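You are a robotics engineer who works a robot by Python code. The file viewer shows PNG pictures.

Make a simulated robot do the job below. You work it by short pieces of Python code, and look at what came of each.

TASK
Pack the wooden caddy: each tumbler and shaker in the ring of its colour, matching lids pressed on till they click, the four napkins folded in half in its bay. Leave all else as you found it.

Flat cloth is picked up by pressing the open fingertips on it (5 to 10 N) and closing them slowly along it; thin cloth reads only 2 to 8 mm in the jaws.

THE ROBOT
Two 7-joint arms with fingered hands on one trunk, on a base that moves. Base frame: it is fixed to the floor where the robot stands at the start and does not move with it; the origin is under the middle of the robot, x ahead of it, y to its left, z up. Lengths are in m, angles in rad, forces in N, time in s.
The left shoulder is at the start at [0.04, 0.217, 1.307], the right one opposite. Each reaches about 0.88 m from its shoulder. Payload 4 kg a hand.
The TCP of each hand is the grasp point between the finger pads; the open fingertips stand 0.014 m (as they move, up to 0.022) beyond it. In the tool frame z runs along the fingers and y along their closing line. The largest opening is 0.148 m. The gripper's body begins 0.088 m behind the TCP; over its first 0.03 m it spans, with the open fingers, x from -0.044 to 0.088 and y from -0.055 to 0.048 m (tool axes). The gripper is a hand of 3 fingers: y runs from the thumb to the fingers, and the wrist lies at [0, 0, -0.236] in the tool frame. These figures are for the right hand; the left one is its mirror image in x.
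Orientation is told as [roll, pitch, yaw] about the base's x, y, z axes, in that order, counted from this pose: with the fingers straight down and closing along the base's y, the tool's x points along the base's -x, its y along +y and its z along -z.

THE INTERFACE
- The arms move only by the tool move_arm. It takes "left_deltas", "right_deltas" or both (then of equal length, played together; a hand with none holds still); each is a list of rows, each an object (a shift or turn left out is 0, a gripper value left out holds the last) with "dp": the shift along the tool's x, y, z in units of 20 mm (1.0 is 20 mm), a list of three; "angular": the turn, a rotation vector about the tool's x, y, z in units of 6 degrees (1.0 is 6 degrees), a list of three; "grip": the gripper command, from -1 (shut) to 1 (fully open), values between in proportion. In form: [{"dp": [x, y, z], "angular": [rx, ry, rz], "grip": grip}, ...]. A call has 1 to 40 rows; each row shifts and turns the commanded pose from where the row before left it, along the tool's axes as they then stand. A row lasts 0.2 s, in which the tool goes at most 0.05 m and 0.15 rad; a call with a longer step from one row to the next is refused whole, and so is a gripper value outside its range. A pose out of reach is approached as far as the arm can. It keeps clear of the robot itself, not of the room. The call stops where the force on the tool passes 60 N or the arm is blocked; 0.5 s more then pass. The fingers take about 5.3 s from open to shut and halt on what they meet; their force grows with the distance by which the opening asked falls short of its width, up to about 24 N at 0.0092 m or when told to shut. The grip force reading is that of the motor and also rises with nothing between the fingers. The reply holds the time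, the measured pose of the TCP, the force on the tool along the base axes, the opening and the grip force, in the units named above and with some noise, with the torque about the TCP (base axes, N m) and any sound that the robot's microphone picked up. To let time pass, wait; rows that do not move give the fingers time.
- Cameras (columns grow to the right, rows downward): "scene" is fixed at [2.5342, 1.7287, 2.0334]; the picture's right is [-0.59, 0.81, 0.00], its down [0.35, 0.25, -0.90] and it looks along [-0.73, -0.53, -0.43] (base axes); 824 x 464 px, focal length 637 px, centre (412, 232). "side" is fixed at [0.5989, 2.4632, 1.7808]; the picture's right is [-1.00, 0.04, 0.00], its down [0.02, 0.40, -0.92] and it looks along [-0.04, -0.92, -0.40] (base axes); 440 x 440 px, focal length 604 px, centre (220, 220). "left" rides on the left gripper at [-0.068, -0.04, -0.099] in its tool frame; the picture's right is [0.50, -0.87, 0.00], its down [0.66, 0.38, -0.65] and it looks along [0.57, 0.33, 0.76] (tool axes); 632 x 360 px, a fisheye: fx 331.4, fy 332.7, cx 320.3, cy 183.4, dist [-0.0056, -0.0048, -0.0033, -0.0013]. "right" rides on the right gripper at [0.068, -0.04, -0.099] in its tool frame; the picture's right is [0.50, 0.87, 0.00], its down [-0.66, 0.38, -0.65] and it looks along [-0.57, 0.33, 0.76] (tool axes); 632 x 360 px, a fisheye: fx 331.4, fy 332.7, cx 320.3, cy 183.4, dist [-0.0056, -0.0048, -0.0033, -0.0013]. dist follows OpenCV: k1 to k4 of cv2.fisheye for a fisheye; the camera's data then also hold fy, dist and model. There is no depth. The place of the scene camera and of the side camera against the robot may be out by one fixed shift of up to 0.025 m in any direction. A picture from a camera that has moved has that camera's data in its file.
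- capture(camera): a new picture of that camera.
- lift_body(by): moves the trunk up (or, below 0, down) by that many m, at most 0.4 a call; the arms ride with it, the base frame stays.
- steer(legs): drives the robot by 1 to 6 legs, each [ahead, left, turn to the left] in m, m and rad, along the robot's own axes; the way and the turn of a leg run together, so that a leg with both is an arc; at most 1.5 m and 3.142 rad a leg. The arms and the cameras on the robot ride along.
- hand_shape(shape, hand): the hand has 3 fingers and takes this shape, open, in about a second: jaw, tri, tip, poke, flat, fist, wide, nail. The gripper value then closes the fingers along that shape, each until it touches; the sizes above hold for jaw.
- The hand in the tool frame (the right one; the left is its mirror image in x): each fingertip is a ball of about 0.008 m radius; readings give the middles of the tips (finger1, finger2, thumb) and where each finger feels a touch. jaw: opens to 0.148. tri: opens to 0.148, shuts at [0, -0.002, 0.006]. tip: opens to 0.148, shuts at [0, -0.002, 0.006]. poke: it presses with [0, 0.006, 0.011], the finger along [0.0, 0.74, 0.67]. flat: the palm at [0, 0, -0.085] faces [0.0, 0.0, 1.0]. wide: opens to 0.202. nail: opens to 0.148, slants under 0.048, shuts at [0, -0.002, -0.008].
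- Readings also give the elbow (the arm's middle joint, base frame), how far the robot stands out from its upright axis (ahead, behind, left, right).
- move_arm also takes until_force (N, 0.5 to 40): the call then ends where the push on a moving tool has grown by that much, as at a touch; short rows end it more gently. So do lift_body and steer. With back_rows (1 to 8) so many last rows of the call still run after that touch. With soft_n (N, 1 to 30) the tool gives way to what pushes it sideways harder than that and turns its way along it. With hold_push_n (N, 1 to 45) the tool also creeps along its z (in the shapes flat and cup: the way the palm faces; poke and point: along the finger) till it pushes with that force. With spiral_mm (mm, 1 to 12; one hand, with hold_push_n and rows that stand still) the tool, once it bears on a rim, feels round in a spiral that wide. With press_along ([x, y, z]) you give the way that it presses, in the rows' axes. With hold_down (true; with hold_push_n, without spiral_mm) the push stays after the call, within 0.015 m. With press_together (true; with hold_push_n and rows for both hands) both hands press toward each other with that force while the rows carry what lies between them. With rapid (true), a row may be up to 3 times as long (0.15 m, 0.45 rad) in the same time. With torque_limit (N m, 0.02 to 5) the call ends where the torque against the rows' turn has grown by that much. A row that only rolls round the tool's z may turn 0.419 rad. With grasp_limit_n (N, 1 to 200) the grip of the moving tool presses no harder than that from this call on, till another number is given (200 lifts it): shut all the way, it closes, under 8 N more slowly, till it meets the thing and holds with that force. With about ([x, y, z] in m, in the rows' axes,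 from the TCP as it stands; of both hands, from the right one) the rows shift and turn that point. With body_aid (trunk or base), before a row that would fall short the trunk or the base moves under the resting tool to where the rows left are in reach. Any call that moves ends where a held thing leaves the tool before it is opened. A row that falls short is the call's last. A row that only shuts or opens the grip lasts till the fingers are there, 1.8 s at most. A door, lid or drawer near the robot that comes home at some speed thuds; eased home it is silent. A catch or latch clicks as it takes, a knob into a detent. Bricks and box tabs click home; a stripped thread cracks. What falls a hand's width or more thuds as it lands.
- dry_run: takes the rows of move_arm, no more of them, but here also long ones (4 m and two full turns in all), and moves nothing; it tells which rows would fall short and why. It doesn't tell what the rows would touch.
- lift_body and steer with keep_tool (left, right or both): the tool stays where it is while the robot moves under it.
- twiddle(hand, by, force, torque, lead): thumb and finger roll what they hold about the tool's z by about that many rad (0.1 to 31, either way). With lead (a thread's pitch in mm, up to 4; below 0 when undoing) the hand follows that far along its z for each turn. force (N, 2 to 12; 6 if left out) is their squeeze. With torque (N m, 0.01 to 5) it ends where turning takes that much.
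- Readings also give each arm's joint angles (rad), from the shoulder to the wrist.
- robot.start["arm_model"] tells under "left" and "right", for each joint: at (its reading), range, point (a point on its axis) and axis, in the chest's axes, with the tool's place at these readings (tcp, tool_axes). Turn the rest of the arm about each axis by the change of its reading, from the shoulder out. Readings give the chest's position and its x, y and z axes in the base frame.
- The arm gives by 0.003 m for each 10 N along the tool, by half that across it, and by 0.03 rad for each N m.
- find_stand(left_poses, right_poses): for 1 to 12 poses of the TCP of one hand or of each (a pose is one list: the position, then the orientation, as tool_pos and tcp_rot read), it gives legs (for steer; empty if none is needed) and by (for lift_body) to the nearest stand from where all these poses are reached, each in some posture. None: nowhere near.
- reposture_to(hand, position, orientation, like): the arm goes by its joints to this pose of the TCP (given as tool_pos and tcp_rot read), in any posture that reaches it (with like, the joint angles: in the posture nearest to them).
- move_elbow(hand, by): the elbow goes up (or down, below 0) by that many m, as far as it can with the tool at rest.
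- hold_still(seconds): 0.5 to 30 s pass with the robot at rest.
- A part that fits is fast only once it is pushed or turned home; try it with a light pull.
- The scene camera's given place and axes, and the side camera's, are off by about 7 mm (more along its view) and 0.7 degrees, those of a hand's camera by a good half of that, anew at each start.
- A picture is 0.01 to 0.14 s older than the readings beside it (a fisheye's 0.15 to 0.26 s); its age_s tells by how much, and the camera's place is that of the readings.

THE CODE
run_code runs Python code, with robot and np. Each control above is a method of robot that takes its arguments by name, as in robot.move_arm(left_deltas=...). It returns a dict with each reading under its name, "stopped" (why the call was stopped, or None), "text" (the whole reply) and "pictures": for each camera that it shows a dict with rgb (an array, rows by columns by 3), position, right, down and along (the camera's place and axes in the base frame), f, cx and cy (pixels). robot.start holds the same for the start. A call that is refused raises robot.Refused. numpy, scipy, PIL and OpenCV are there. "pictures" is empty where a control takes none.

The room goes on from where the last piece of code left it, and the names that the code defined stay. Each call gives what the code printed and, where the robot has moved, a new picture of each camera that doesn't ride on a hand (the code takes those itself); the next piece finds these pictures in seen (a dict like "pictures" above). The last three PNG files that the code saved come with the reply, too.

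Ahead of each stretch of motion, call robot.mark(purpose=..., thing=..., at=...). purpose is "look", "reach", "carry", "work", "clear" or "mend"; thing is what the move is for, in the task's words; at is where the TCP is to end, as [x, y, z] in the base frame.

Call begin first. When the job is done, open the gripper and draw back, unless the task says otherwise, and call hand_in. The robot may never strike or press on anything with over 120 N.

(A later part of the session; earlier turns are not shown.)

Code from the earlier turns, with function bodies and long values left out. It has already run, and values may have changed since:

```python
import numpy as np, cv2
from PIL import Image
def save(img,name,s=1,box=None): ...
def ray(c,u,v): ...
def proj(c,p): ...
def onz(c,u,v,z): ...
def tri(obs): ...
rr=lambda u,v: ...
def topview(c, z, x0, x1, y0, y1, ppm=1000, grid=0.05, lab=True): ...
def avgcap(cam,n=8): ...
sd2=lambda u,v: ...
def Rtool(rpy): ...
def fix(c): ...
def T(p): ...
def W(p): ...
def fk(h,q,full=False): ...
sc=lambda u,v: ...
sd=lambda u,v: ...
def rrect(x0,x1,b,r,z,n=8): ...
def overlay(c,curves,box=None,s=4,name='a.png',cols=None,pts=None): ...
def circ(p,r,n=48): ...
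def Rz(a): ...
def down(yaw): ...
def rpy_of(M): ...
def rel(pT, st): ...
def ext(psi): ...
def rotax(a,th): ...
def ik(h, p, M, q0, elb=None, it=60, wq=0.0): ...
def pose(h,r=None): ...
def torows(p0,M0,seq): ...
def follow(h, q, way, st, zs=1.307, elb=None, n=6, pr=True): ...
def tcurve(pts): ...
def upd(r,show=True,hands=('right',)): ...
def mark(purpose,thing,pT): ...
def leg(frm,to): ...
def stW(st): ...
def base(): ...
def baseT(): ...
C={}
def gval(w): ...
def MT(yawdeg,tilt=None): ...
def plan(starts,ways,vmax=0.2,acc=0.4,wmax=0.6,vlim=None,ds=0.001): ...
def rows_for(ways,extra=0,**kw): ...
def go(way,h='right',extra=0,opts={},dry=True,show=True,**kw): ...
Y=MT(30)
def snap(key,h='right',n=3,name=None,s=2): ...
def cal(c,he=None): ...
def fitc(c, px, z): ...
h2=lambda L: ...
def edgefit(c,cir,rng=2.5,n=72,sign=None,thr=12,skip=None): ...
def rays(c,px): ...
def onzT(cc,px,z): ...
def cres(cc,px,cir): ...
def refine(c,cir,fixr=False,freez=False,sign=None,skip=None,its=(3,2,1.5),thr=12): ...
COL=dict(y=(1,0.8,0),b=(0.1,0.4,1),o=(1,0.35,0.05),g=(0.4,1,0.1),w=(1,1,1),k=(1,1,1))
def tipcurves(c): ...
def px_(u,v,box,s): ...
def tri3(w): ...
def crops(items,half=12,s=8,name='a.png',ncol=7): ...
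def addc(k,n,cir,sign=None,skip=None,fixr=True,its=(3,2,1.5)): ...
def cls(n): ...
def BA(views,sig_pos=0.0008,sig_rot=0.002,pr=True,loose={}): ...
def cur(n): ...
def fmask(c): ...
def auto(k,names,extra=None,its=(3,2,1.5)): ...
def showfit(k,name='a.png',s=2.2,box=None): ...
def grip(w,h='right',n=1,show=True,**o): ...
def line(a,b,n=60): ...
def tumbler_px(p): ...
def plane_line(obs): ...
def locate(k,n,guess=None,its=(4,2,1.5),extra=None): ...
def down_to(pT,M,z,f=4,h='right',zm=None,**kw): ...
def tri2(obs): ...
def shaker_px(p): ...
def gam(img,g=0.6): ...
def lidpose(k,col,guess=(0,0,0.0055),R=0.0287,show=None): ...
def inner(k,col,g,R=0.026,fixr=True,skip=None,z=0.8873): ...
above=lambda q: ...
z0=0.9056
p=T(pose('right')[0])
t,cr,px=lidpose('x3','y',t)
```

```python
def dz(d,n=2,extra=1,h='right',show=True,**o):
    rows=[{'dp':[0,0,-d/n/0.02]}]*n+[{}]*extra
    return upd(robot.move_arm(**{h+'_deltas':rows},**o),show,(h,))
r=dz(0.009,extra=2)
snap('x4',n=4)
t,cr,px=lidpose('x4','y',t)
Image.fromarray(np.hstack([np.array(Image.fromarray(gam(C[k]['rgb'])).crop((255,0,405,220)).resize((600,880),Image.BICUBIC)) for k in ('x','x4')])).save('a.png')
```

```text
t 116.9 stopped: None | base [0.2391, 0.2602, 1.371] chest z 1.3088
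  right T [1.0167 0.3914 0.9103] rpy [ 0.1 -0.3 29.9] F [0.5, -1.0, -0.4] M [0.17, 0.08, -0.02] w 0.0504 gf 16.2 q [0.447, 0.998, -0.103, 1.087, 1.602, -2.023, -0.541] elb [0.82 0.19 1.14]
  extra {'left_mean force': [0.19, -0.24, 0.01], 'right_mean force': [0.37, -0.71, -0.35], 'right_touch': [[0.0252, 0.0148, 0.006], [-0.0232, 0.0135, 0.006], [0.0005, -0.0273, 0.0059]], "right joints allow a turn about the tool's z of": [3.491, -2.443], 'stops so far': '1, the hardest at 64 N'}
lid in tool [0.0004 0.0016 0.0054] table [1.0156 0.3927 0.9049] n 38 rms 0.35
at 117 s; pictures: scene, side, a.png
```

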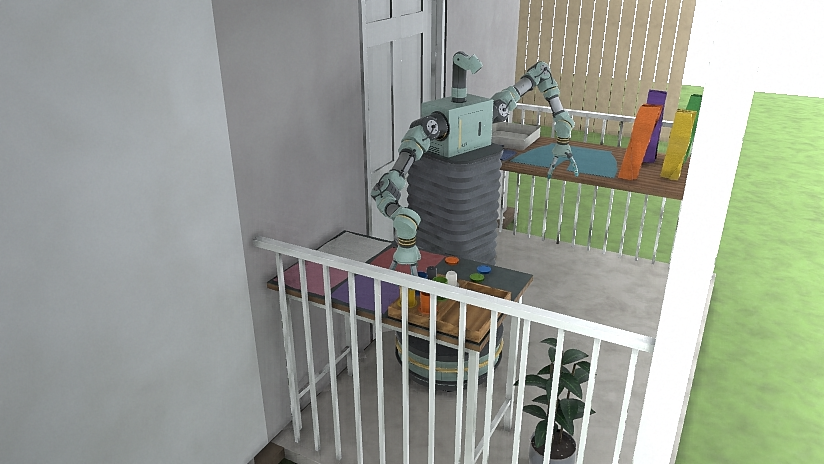

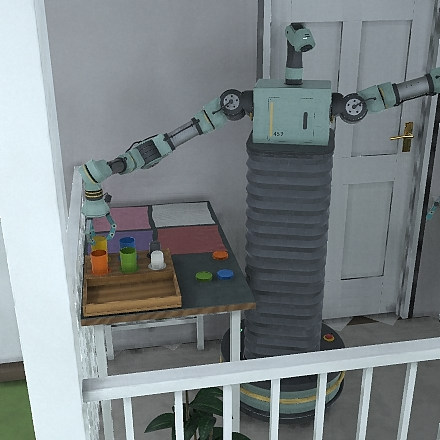

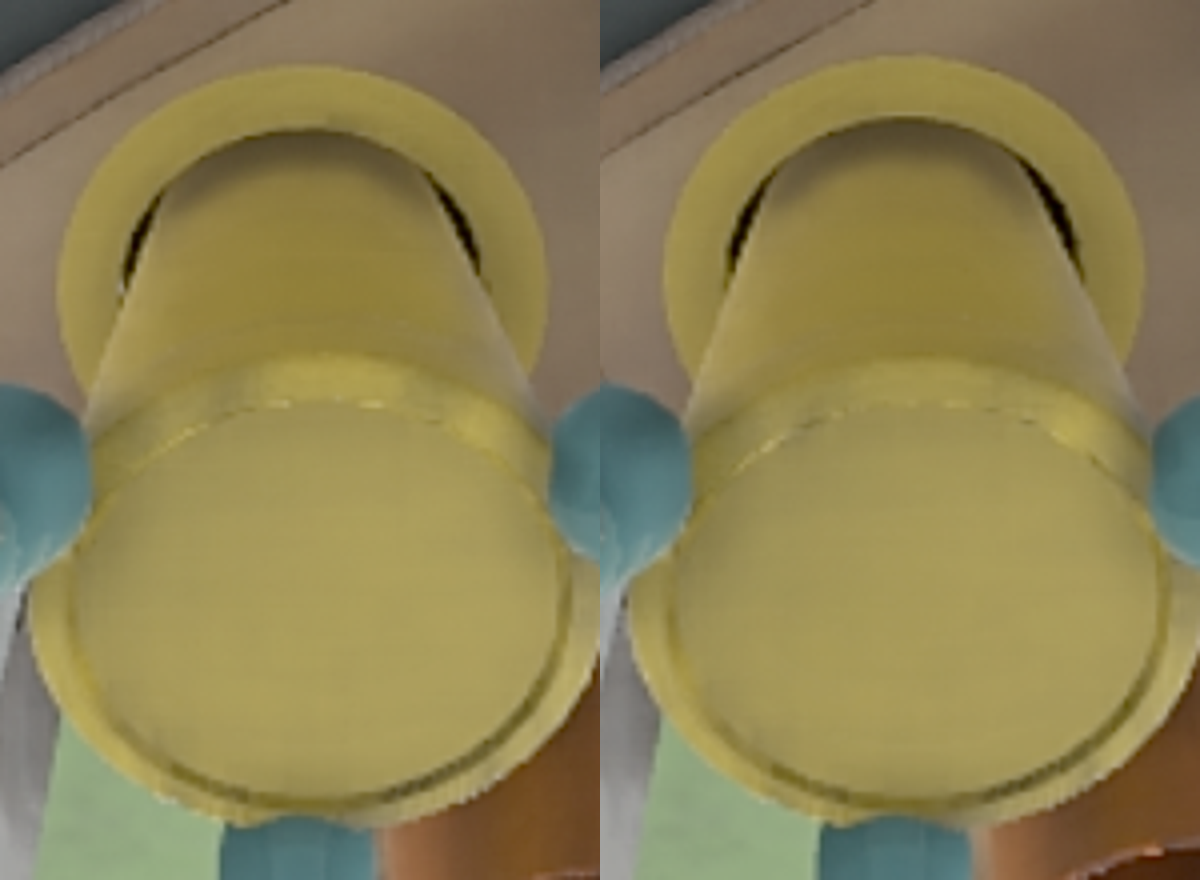

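```python
r=dz(-0.0052,extra=0)
p=T(pose('right')[0])
mark('clear','yellow lid',(p[0],p[1],0.935))
grip(0.072,show=False)
q=(0.5873,0.5168)
mark('reach','blue lid',(*q,0.795))
r=go([((p[0],p[1],0.922),Y,0.072),((0.985,0.40,0.937),Y,0.073),((0.76,0.468,0.915),Y),((0.63,0.505,0.86),Y),((*q,0.818),Y)],extra=2,vlim=[0.08,None,None,None,None])
snap('y')
cr,px=locate('y','lb')
overlay(cal(C['y']),[W(circ(cr[:3],cr[3])),W(circ(cur('lg')[:3],0.0287))],None,2,'a.png');
```

```text
t 117.7 stopped: None | base [0.2392, 0.2602, 1.371] chest z 1.3088
  right T [1.0164 0.3914 0.9053] rpy [ 0.1 -0.3 29.8] F [0.4, -1.4, 0.8] M [0.19, 0.04, 0.0] w 0.0504 gf 16.0 q [0.443, 0.991, -0.101, 1.077, 1.59, -2.009, -0.553] elb [0.82 0.19 1.14]
  extra {'right_touch': [[0.0249, 0.0147, 0.0059], [-0.023, 0.0146, 0.0063], [-0.001, -0.0269, 0.0056]], "right joints allow a turn about the tool's z of": [3.491, -2.443], 'stops so far': '1, the hardest at 64 N'}
rows 18
t 122.6 stopped: None | base [0.2392, 0.2602, 1.371] chest z 1.3089
  right T [0.5869 0.5175 0.8192] rpy [-0.2  0.1 29.8] F [0.1, -0.6, 0.0] M [0.1, 0.02, 0.0] w 0.072 gf 0.0 q [0.387, 0.536, -0.749, 1.908, 1.48, -2.255, 0.78] elb [0.7  0.26 1.02]
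  extra {'left_mean force': [0.4, -0.08, 0.18], 'right_mean force': [0.13, -0.44, -0.23], "right joints allow a turn about the tool's z of": [2.269, -3.84], 'stops so far': '1, the hardest at 64 N'}
lb [0.5869 0.5165 0.7892 0.0287] n 67 rms 0.37 tool [0.5869 0.5175 0.8192]
at 123 s; pictures: scene, side, a.png
```

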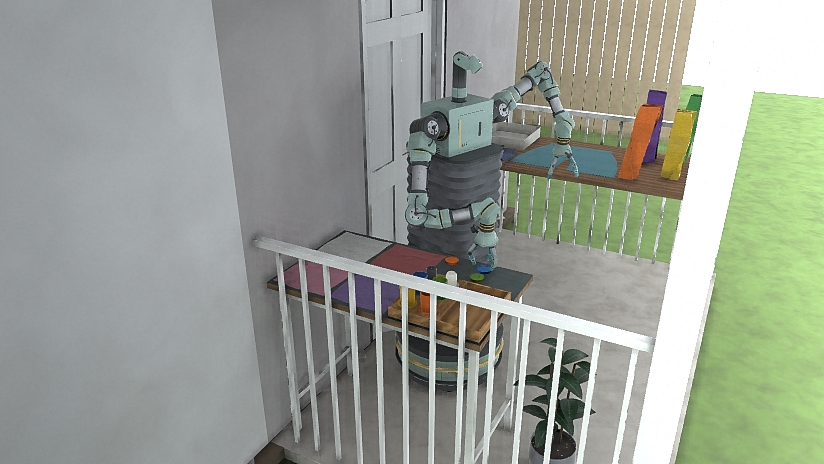

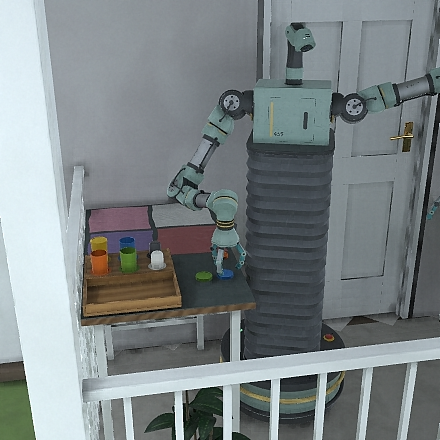

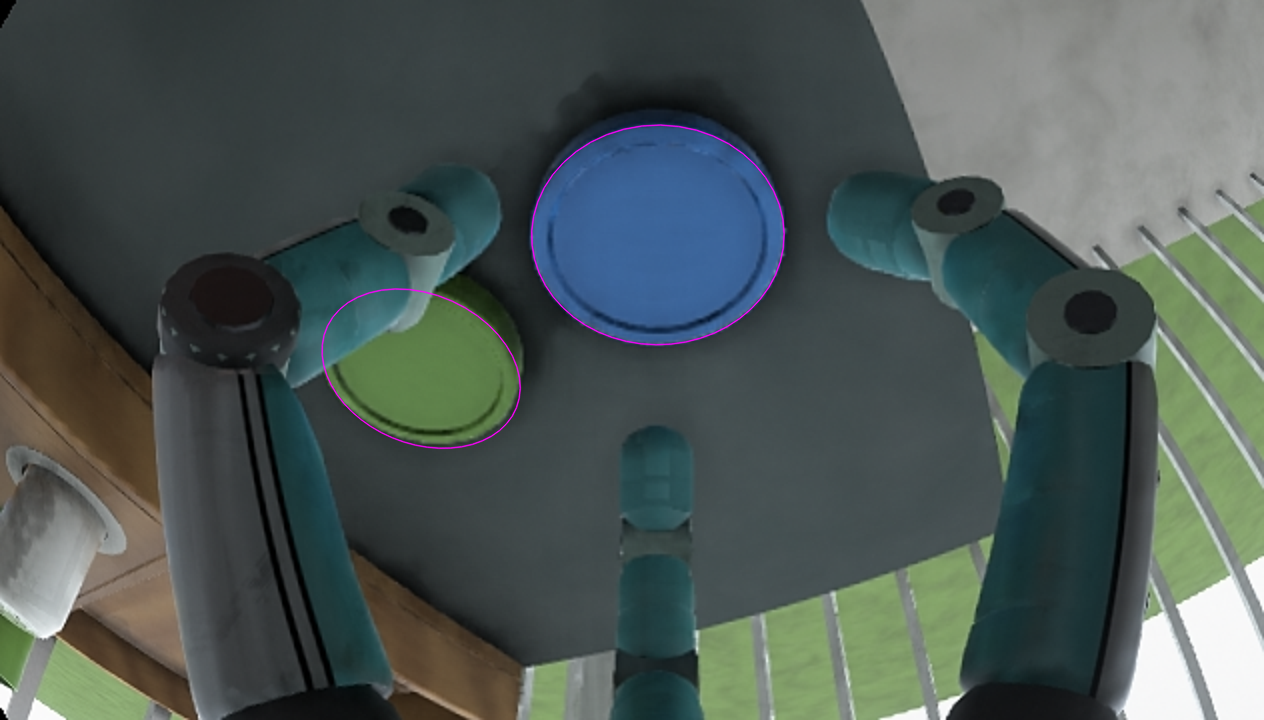

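```python
def pick_lid(cr,M,col,key):
    r=down_to(cr,M,0.789,f=3.5,show=False)
    print('touch z',r['right_tool_pos'][2],r['stopped'] is not None)
    assert r['right_tool_pos'][2]<0.798
    r=grip(0.040,n=2,grasp_limit_n=16)
    assert 0.046<r['right_width']<0.056
    snap(key); return lidpose(key,col)[0]
def lid_target(tc,t,M): return np.array(tc[:2])-(M@t)[:2]
t=pick_lid((0.5869,0.5168),Y,'b','z')
p=T(pose('right')[0]); q=lid_target((0.9173,0.3921),t,Y)
mark('carry','blue lid',(*q,0.905))
r=go([((p[0],p[1],0.82),Y),((0.68,0.48,0.905),Y),((0.78,0.445,0.932),Y),((0.885,0.404,0.933),Y),((*q,0.921),Y)],extra=3,vlim=[0.08,None,None,None,None])
snap('a2',name='a.png',n=4)
t,cl,px=lidpose('a2','b',t)
ct,px=inner('a2','b',(0.9173,0.3921),R=0.0263,skip=above)
locate('a2','hb',extra=lambda p:p[1]>55);locate('a2','rb',extra=lambda p:p[1]>75)
overlay(cal(C['a2']),[W(circ(ct[:3],ct[3])),W(circ(cl[:3],cl[3]))],(220,0,440,220),4,'b.png');
```

```text
touch z 0.795 True
t 125.8 stopped: None | base [0.2392, 0.2602, 1.371] chest z 1.3089
  right T [0.5868 0.5169 0.795 ] rpy [-0.2  0.1 29.8] F [0.3, -0.6, 0.0] M [0.12, 0.03, 0.0] w 0.0504 gf 16.2 q [0.351, 0.515, -0.74, 1.847, 1.377, -2.164, 0.679] elb [0.69 0.26 1.01]
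  extra {'left_mean force': [0.12, -0.13, 0.04], 'right_mean force': [0.53, -0.48, 0.67], 'right_touch': [[0.0242, 0.0153, 0.0059], [-0.0247, 0.0139, 0.0061], [0.0001, -0.0252, 0.0066]], "right joints allow a turn about the tool's z of": [2.793, -3.665], 'stops so far': '1, the hardest at 64 N'}
lid in tool [-0.0012  0.0021  0.0058] table [0.5869 0.5193 0.7892] n 48 rms 0.33
rows 17
t 129.3 stopped: None | base [0.2392, 0.2602, 1.371] chest z 1.309
  right T [0.9179 0.3903 0.9199] rpy [ 0.4 -0.1 30.3] F [-0.1, -0.4, -0.6] M [0.06, -0.01, -0.01] w 0.0504 gf 16.2 q [0.14, 1.091, -0.072, 1.602, 1.78, -2.033, -0.131] elb [0.81 0.13 1.14]
  extra {'left_mean force': [0.19, -0.1, 0.09], 'right_mean force': [0.28, -0.46, -0.7], 'right_touch': [[0.0234, 0.0151, 0.0063], [-0.025, 0.0138, 0.0064], [0.0007, -0.0264, 0.0056]], "right joints allow a turn about the tool's z of": [3.142, -2.967], 'stops so far': '1, the hardest at 64 N'}
lid in tool [-0.0012  0.0018  0.0052] table [0.918  0.3924 0.9147] n 47 rms 0.34
a2 b inner [0.9176 0.3922 0.8873 0.0263] 14 0.37
hb [0.9188 0.3914 0.8208 0.0271] n 7 rms 0.24 tool [0.9179 0.3903 0.9199]
rb [0.9179 0.391  0.8208 0.0364] n 38 rms 0.24 tool [0.9179 0.3903 0.9199]
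at 129 s; pictures: scene, side, a.png, b.png
```

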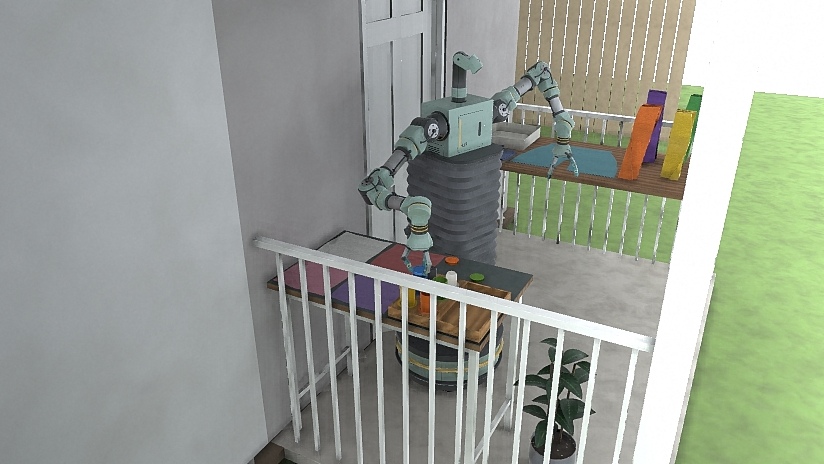

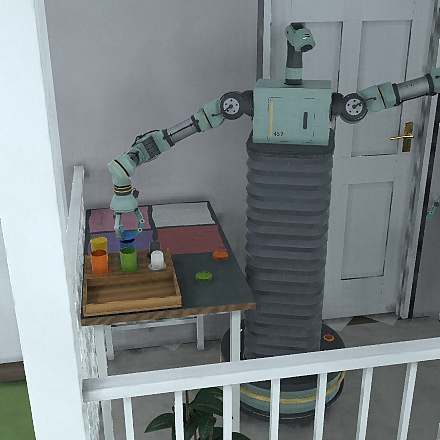

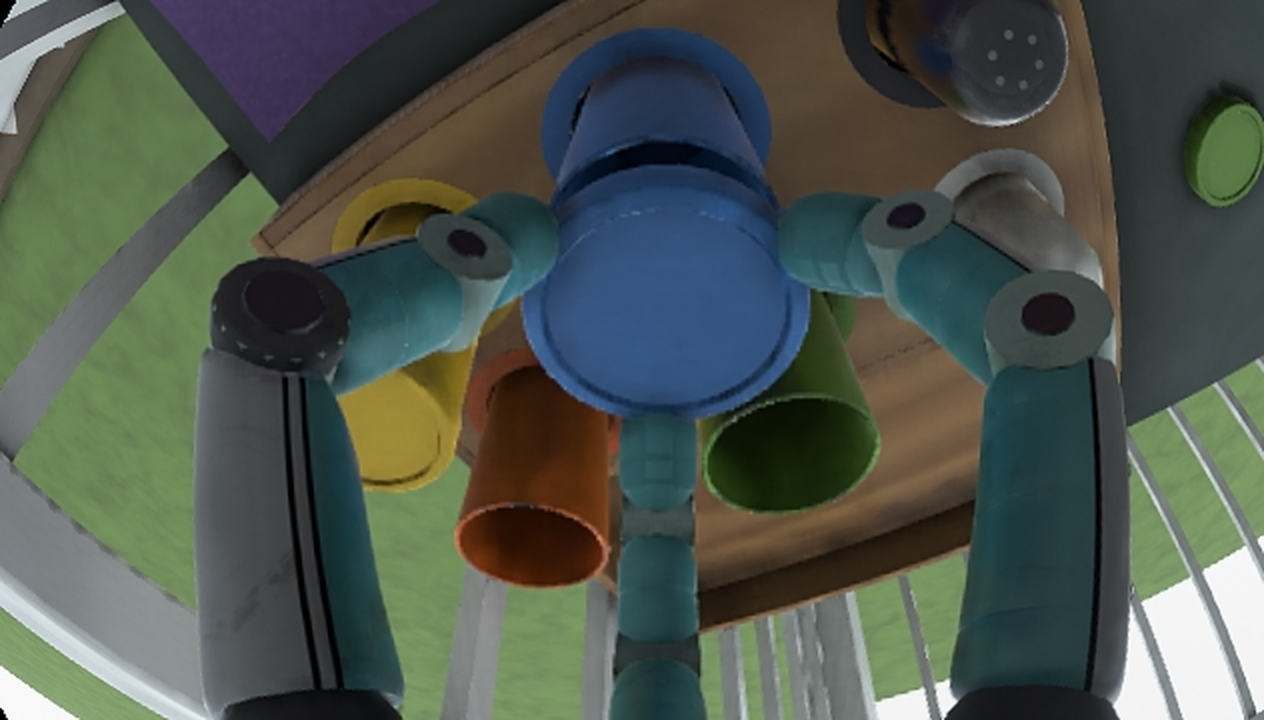

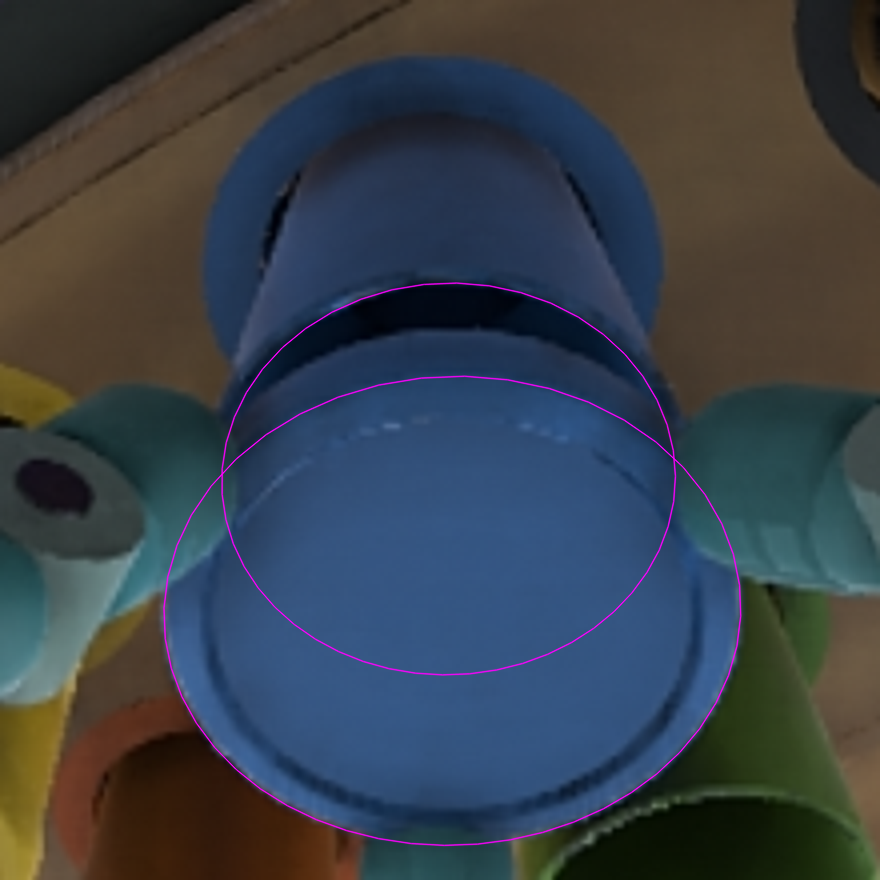

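```python
def press_lid(ct,cl,M,name,f=10):
    p=T(pose('right')[0]); q=p[:2]+ct[:2]-cl[:2]
    mark('work',name,(*q,0.905))
    return down_to(q,M,0.892,f=f,zm=0.914)
def pull_check(key,col,t):
    snap(key+'0',n=3); z0=pose('right')[0][2]
    r=dz(0.006,extra=2); snap(key+'1',n=3); lidpose(key+'1',col,t)
    Image.fromarray(np.hstack([np.array(Image.fromarray(gam(C[k]['rgb'])).crop((255,0,405,220)).resize((600,880),Image.BICUBIC)) for k in (key+'0',key+'1')])).save('a.png')
    return z0
r=press_lid(ct,cl,Y,'blue lid')
if r.get('heard'): z0=pull_check('b2','b',t)
```

```text
rows 5
t 131.0 stopped: stopped in row 5 (right hand): the force on the tool changed by as much as was asked; the commanded pose now lies on the row's line, as far along as the tool got | base [0.2392, 0.2602, 1.371] chest z 1.3089
  right T [0.9184 0.3901 0.9051] rpy [-0.3  0.  29.8] F [0.4, -0.2, -0.1] M [0.03, 0.03, 0.0] w 0.0508 gf 16.1 q [0.145, 1.068, -0.091, 1.576, 1.738, -2.012, -0.147] elb [0.81 0.13 1.14]
  extra {'right_touch': [[0.023, 0.0157, 0.0053], [-0.0258, 0.0145, 0.0054], [0.0003, -0.0264, 0.0059]], "right joints allow a turn about the tool's z of": [3.142, -2.967], 'heard': 'snap', 'stops so far': '1, the hardest at 64 N', 'stopped in row 5 (right hand)': "the force on the tool changed by as much as was asked; the commanded pose now lies on the row's line, as far along as the tool got"}
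t 131.9 stopped: None | base [0.2392, 0.2602, 1.371] chest z 1.3089
  right T [0.9182 0.3898 0.9108] rpy [-0.3  0.  29.8] F [-0.4, -0.5, -0.7] M [0.08, -0.08, -0.01] w 0.0508 gf 16.2 q [0.145, 1.082, -0.093, 1.588, 1.754, -2.016, -0.134] elb [0.81 0.13 1.14]
  extra {'left_mean force': [0.14, -0.25, 0.02], 'right_mean force': [0.14, -0.66, -0.74], 'right_touch': [[0.0245, 0.0157, 0.006], [-0.0257, 0.0131, 0.0056], [0.0002, -0.0257, 0.0052]], "right joints allow a turn about the tool's z of": [3.142, -2.967], 'stops so far': '1, the hardest at 64 N'}
lid in tool [-0.0016  0.0021  0.0052] table [0.9185 0.3924 0.9056] n 41 rms 0.36
at 132 s; pictures: scene, side, a.png
```

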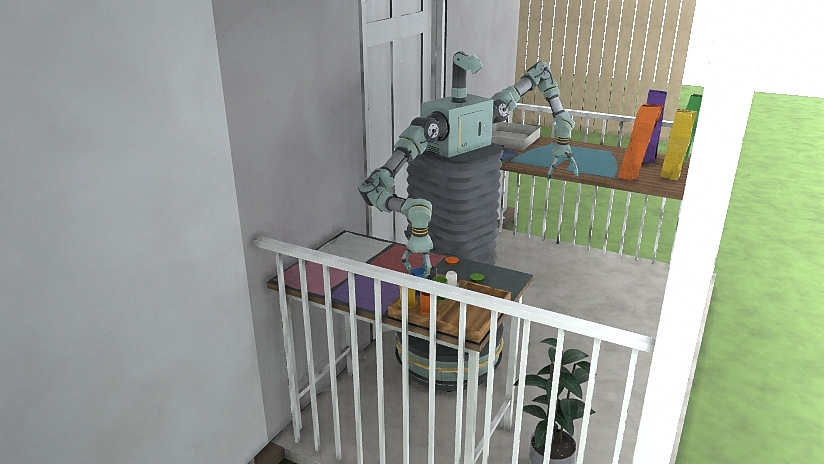

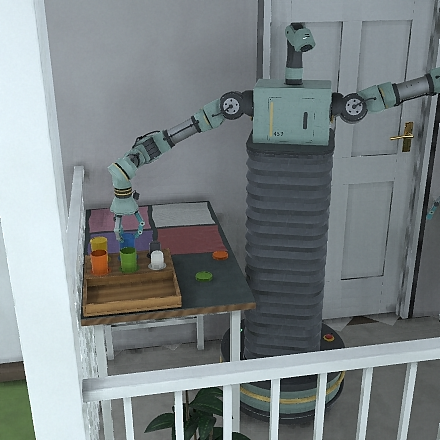

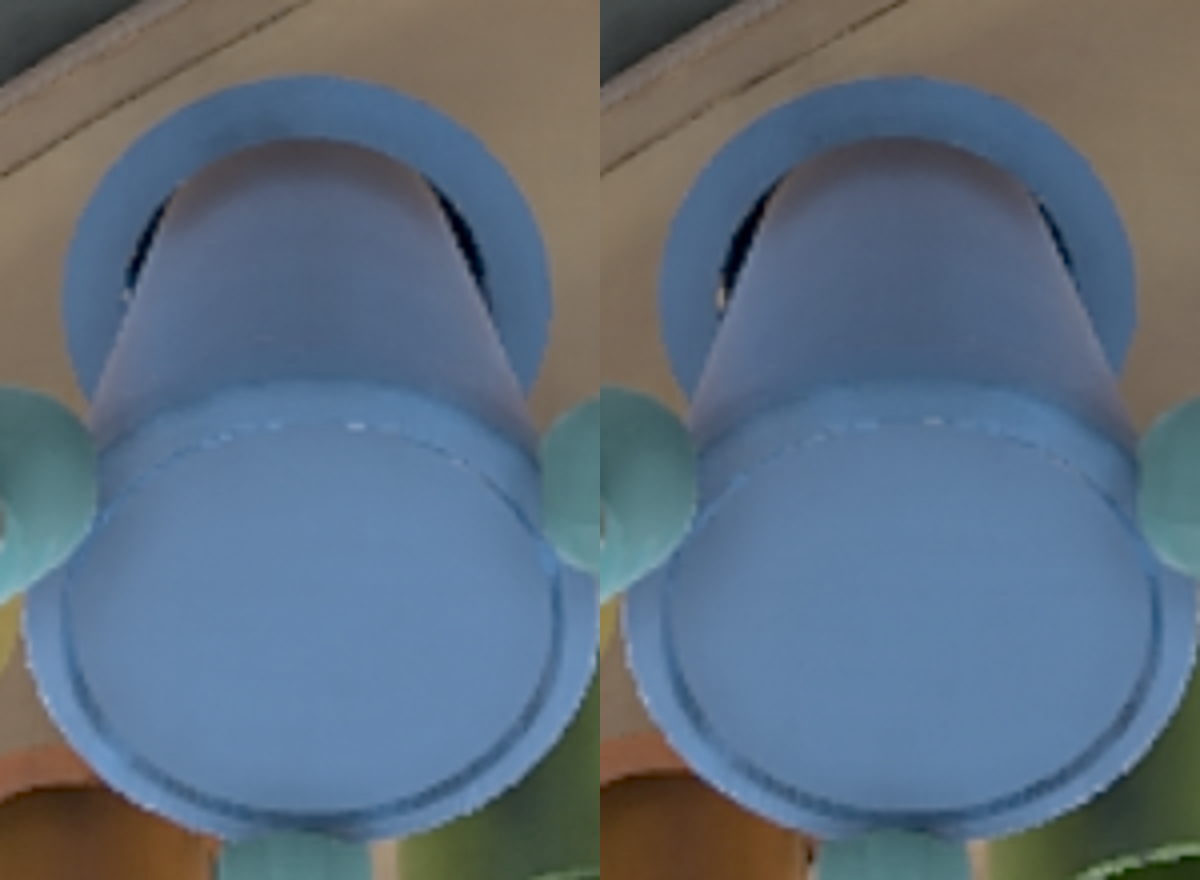

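```python
r=dz(-0.0058,extra=0,show=False)
p=T(pose('right')[0])
mark('clear','blue lid',(p[0],p[1],0.935))
grip(0.072,show=False)
q=(0.577,0.3653); Y50=MT(50)
mark('reach','orange lid',(*q,0.795))
r=go([((p[0],p[1],0.922),Y,0.072),((0.888,0.388,0.934),Y,0.073),((0.74,0.378,0.905),MT(40)),((0.62,0.368,0.845),Y50),((*q,0.816),Y50)],extra=2,vlim=[0.08,None,None,None,None])
snap('c3')
cr,px=locate('c3','lo')
overlay(cal(C['c3']),[W(circ(cr[:3],cr[3])),W(circ(cur('lg')[:3],0.0287))],None,2,'a.png');
```

```text
rows 16
t 137.7 stopped: None | base [0.2391, 0.2602, 1.371] chest z 1.3092
  right T [0.5777 0.3652 0.8166] rpy [-0.1 -0.1 50.1] F [0.3, -0.6, 0.1] M [0.11, 0.06, -0.02] w 0.0728 gf 0.1 q [-0.058, 0.71, -0.604, 2.316, 1.33, -2.225, 0.461] elb [0.71 0.12 1.02]
  extra {'left_mean force': [0.41, -0.12, 0.13], 'right_mean force': [0.42, -0.98, 0.39], "right joints allow a turn about the tool's z of": [3.142, -3.665], 'stops so far': '1, the hardest at 64 N'}
lo [0.5783 0.365  0.7892 0.0287] n 66 rms 0.38 tool [0.5777 0.3652 0.8166]
at 138 s; pictures: scene, side, a.png
```

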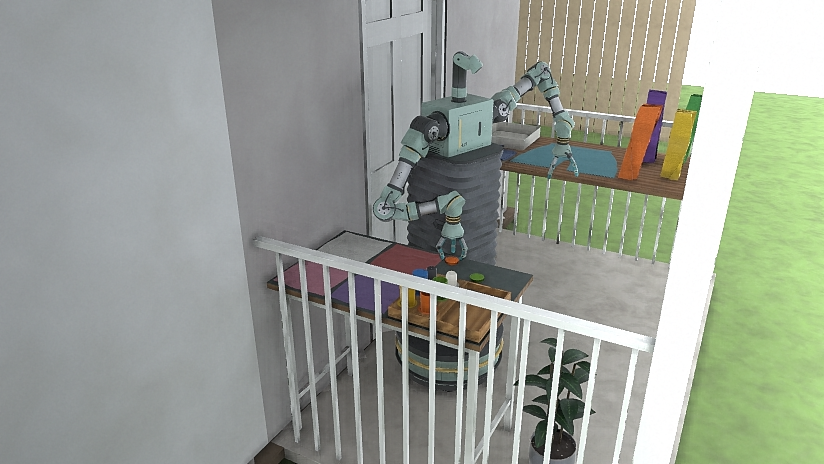

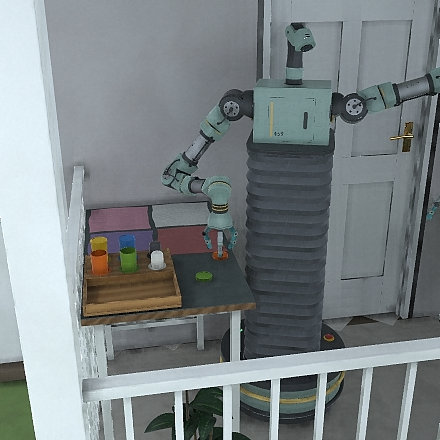

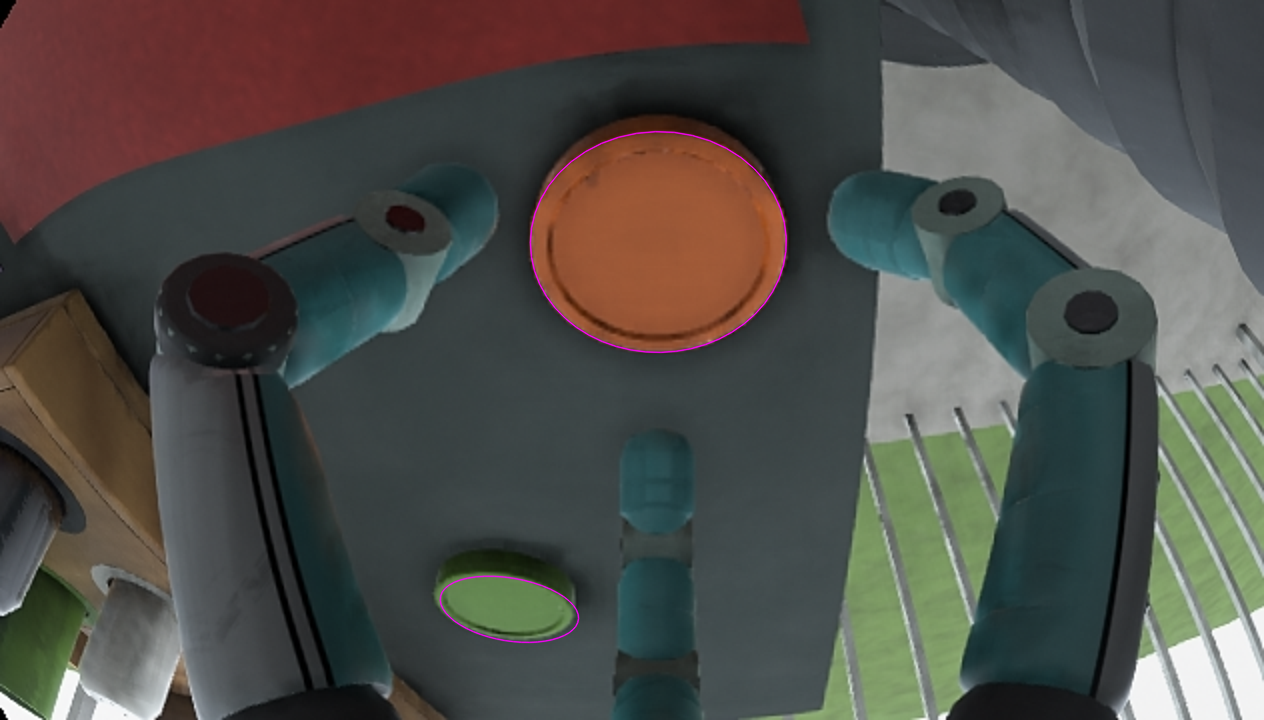

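```python
print(inner('a2','o',(1.0166,0.477),R=0.0263)[0],inner('a2','g',(0.918,0.476),R=0.0263)[0])
t=pick_lid((0.578,0.3652),Y50,'o','d3')
Y33=MT(33)
p=T(pose('right')[0]); q=lid_target((1.0168,0.4772),t,Y33)
mark('carry','orange lid',(*q,0.905))
r=go([((p[0],p[1],0.818),Y50),((0.68,0.392,0.90),MT(45)),((0.79,0.42,0.937),MT(40)),((0.975,0.467,0.936),Y33),((*q,0.921),Y33)],extra=3,vlim=[0.08,None,None,None,None])
snap('e3',name='a.png',n=4)
t,cl,px=lidpose('e3','o',t)
ct,px=inner('e3','o',(1.0168,0.4772),R=0.0263,skip=above)
overlay(cal(C['e3']),[W(circ(ct[:3],ct[3])),W(circ(cl[:3],cl[3]))],(220,0,440,220),4,'b.png');
```

```text
a2 o inner [1.0183 0.4782 0.8873 0.0263] 71 0.38
a2 g inner [0.9179 0.4768 0.8873 0.0263] 63 0.42
[1.0183 0.4782 0.8873 0.0263] [0.9179 0.4768 0.8873 0.0263]
touch z 0.7952 True
t 140.8 stopped: None | base [0.2392, 0.2602, 1.371] chest z 1.3098
  right T [0.5779 0.3653 0.7946] rpy [ 0.1  0.  50.1] F [-0.1, -0.7, 0.4] M [0.09, 0.06, -0.01] w 0.0524 gf 16.3 q [-0.093, 0.682, -0.59, 2.246, 1.23, -2.131, 0.351] elb [0.7  0.11 1.01]
  extra {'left_mean force': [0.28, -0.25, -0.03], 'right_mean force': [-0.71, -0.69, 1.69], 'right_touch': [[0.0248, 0.0151, 0.0054], [-0.0236, 0.014, 0.0055], [0.0005, -0.0271, 0.0068]], "right joints allow a turn about the tool's z of": [3.316, -3.665], 'stops so far': '1, the hardest at 64 N'}
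lid in tool [-0.0002  0.002   0.0051] table [0.5765 0.3667 0.7895] n 50 rms 0.36
rows 20
t 145.0 stopped: None | base [0.2391, 0.2602, 1.371] chest z 1.3092
  right T [1.0188 0.4751 0.9196] rpy [ 0.3  0.  33.1] F [-0.5, -0.1, -0.3] M [0.01, -0.09, 0.0] w 0.0524 gf 15.8 q [0.803, 0.831, -0.229, 0.784, 1.407, -2.026, -0.674] elb [0.81 0.29 1.16]
  extra {'left_mean force': [0.29, -0.33, -0.02], 'right_mean force': [0.03, -0.37, -0.26], 'right_touch': [[0.0246, 0.0149, 0.0061], [-0.0238, 0.0136, 0.0063], [-0.0002, -0.0273, 0.0055]], "right joints allow a turn about the tool's z of": [4.363, -2.269], 'stops so far': '1, the hardest at 64 N'}
lid in tool [-0.0003  0.0021  0.005 ] table [1.0178 0.477  0.9146] n 29 rms 0.45
e3 o inner [1.0164 0.4772 0.8873 0.0263] 14 0.42
at 145 s; pictures: scene, side, a.png, b.png
```

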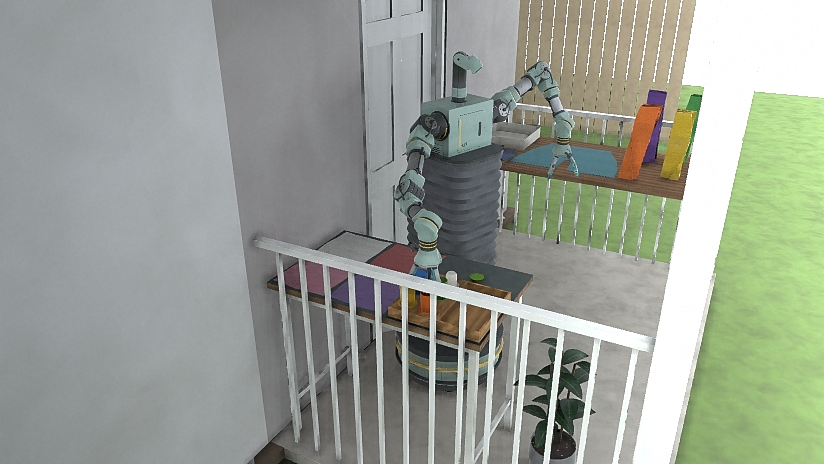

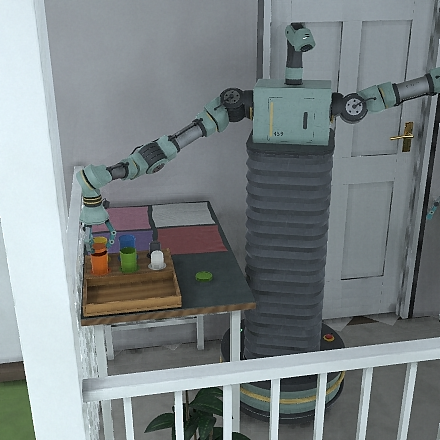

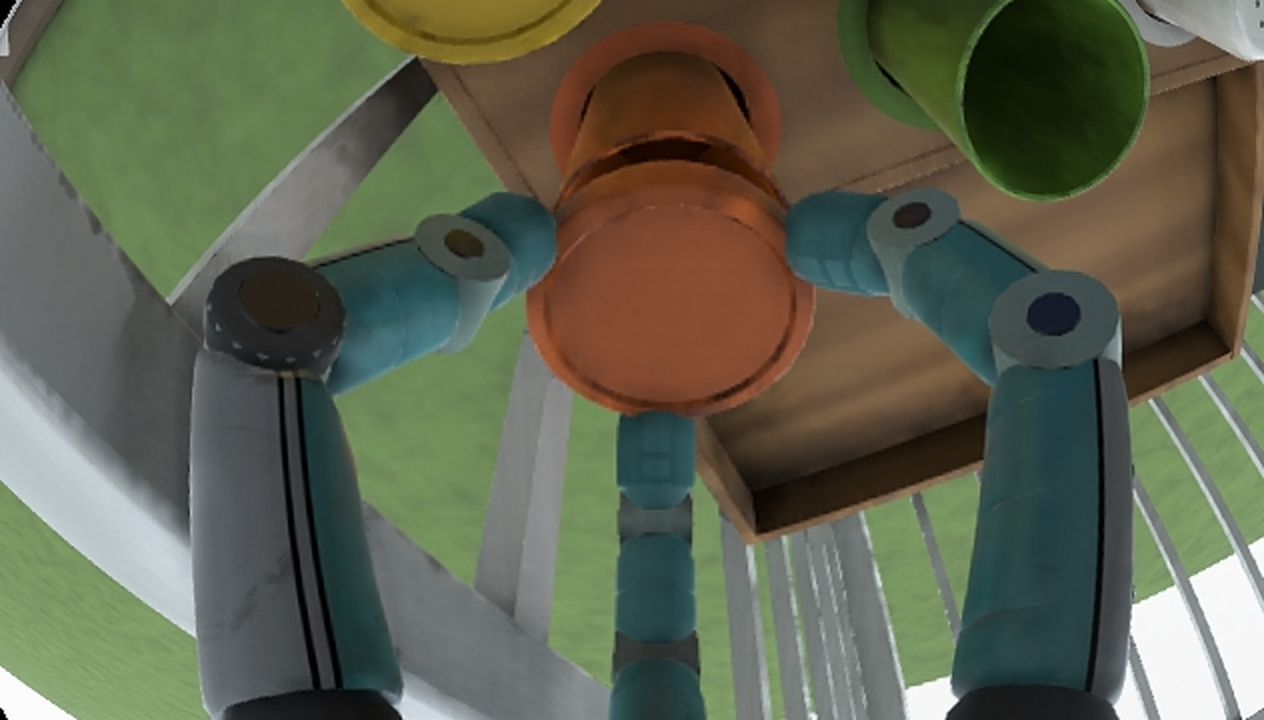

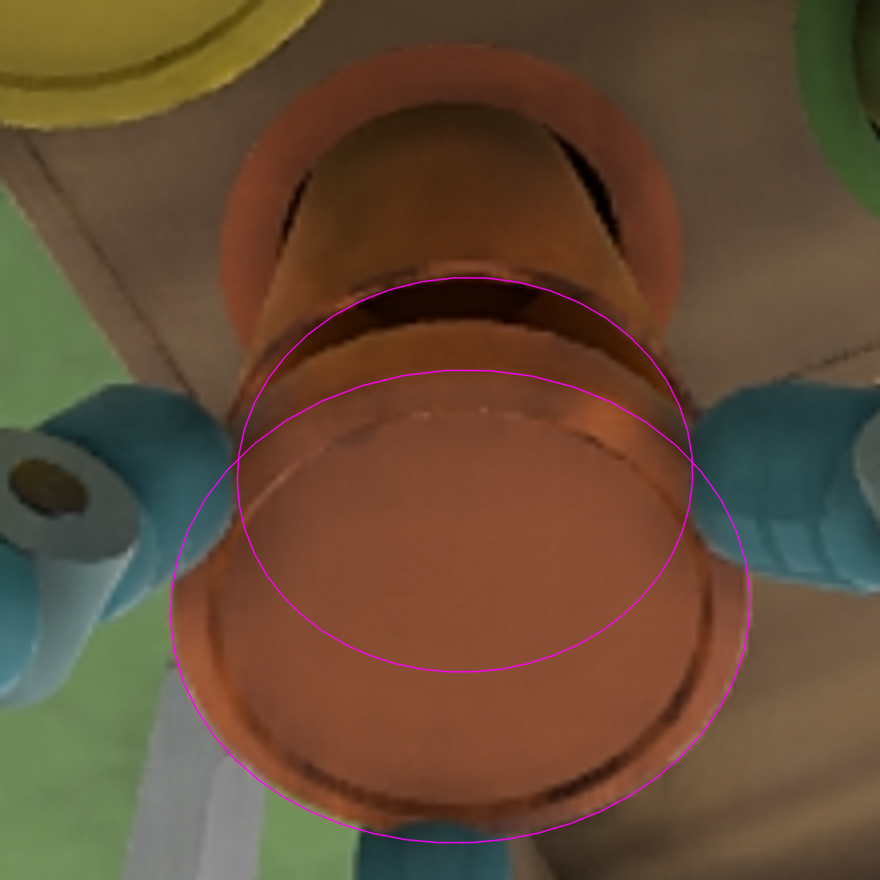

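```python
r=press_lid(np.array([1.0168,0.477]),cl,Y33,'orange lid')
if r.get('heard'): z0=pull_check('f3','o',t)
```

```text
rows 5
t 146.7 stopped: stopped in row 5 (right hand): the force on the tool changed by as much as was asked; the commanded pose now lies on the row's line, as far along as the tool got | base [0.2392, 0.2602, 1.371] chest z 1.3091
  right T [1.0186 0.4746 0.9048] rpy [-0.1 -0.1 32.6] F [-0.3, -0.9, 0.4] M [0.13, -0.03, -0.01] w 0.0524 gf 15.9 q [0.796, 0.817, -0.237, 0.75, 1.37, -1.967, -0.707] elb [0.81 0.29 1.15]
  extra {'right_touch': [[0.0251, 0.0149, 0.0059], [-0.0241, 0.0147, 0.0065], [-0.0003, -0.0267, 0.006]], "right joints allow a turn about the tool's z of": [3.84, -2.269], 'heard': 'snap', 'stops so far': '1, the hardest at 64 N', 'stopped in row 5 (right hand)': "the force on the tool changed by as much as was asked; the commanded pose now lies on the row's line, as far along as the tool got"}
t 148.2 stopped: None | base [0.2392, 0.2602, 1.371] chest z 1.3092
  right T [1.0177 0.4745 0.911 ] rpy [-0.1 -0.1 32.6] F [0.7, 0.1, -1.2] M [-0.03, 0.12, -0.01] w 0.0524 gf 16.2 q [0.789, 0.824, -0.23, 0.782, 1.391, -1.998, -0.677] elb [0.81 0.29 1.15]
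  extra {'left_mean force': [0.2, -0.05, 0.11], 'right_mean force': [0.41, -0.52, -1.18], 'right_touch': [[0.0254, 0.015, 0.0059], [-0.0243, 0.0143, 0.006], [-0.0004, -0.0272, 0.0066]], "right joints allow a turn about the tool's z of": [4.363, -2.269], 'stops so far': '1, the hardest at 64 N'}
lid in tool [0.0003 0.002  0.0049] table [1.0164 0.476  0.9061] n 36 rms 0.42
at 148 s; pictures: scene, side, a.png
```

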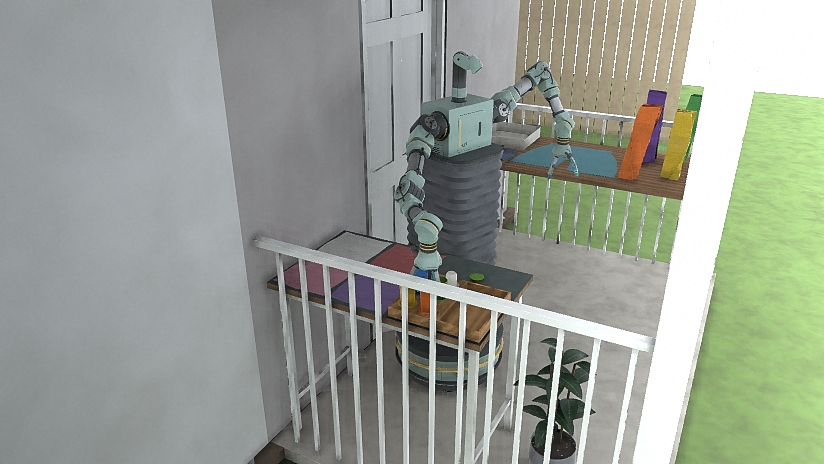

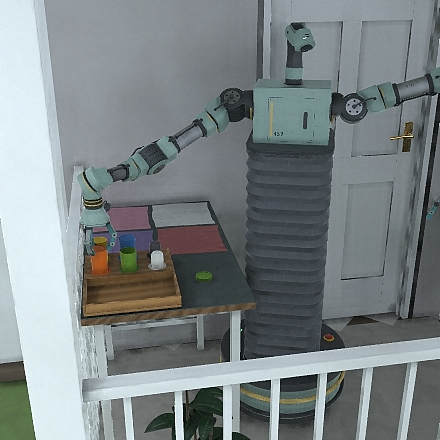

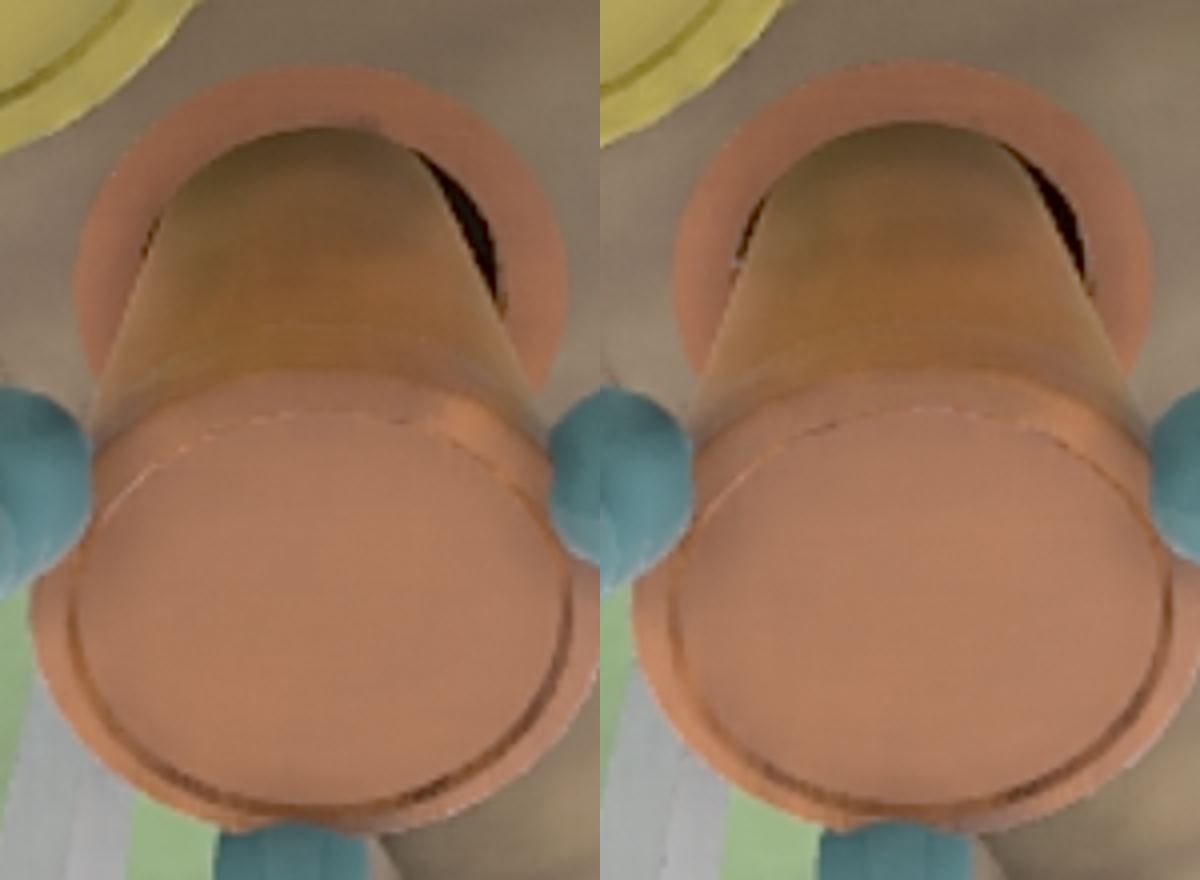

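```python
r=dz(-0.006,extra=0,show=False)
p=T(pose('right')[0])
mark('clear','orange lid',(p[0],p[1],0.935))
grip(0.071,show=False)
q=(0.663,0.5174)
mark('reach','green lid',(*q,0.795))
r=go([((p[0],p[1],0.922),Y33,0.071),((0.987,0.479,0.936),Y33,0.073),((0.79,0.505,0.912),Y33),((0.695,0.515,0.862),Y33),((*q,0.817),Y33)],extra=2,vlim=[0.08,None,None,None,None])
snap('g3')
cr,px=locate('g3','lg')
overlay(cal(C['g3']),[W(circ(cr[:3],cr[3]))],None,2,'a.png');
```

```text
rows 16
t 153.4 stopped: None | base [0.2392, 0.2602, 1.371] chest z 1.3096
  right T [0.6623 0.5164 0.8184] rpy [-0.2  0.4 33.1] F [-0.1, -0.5, -0.3] M [0.09, -0.01, -0.01] w 0.0732 gf 0.0 q [0.339, 0.588, -0.548, 1.806, 1.473, -2.211, 0.461] elb [0.71 0.24 1.02]
  extra {'left_mean force': [0.2, -0.18, 0.14], 'right_mean force': [-0.18, -0.43, -0.36], "right joints allow a turn about the tool's z of": [2.967, -3.491], 'stops so far': '1, the hardest at 64 N'}
lg [0.6626 0.5169 0.7892 0.0287] n 63 rms 0.40 tool [0.6623 0.5164 0.8184]
at 153 s; pictures: scene, side, a.png
```

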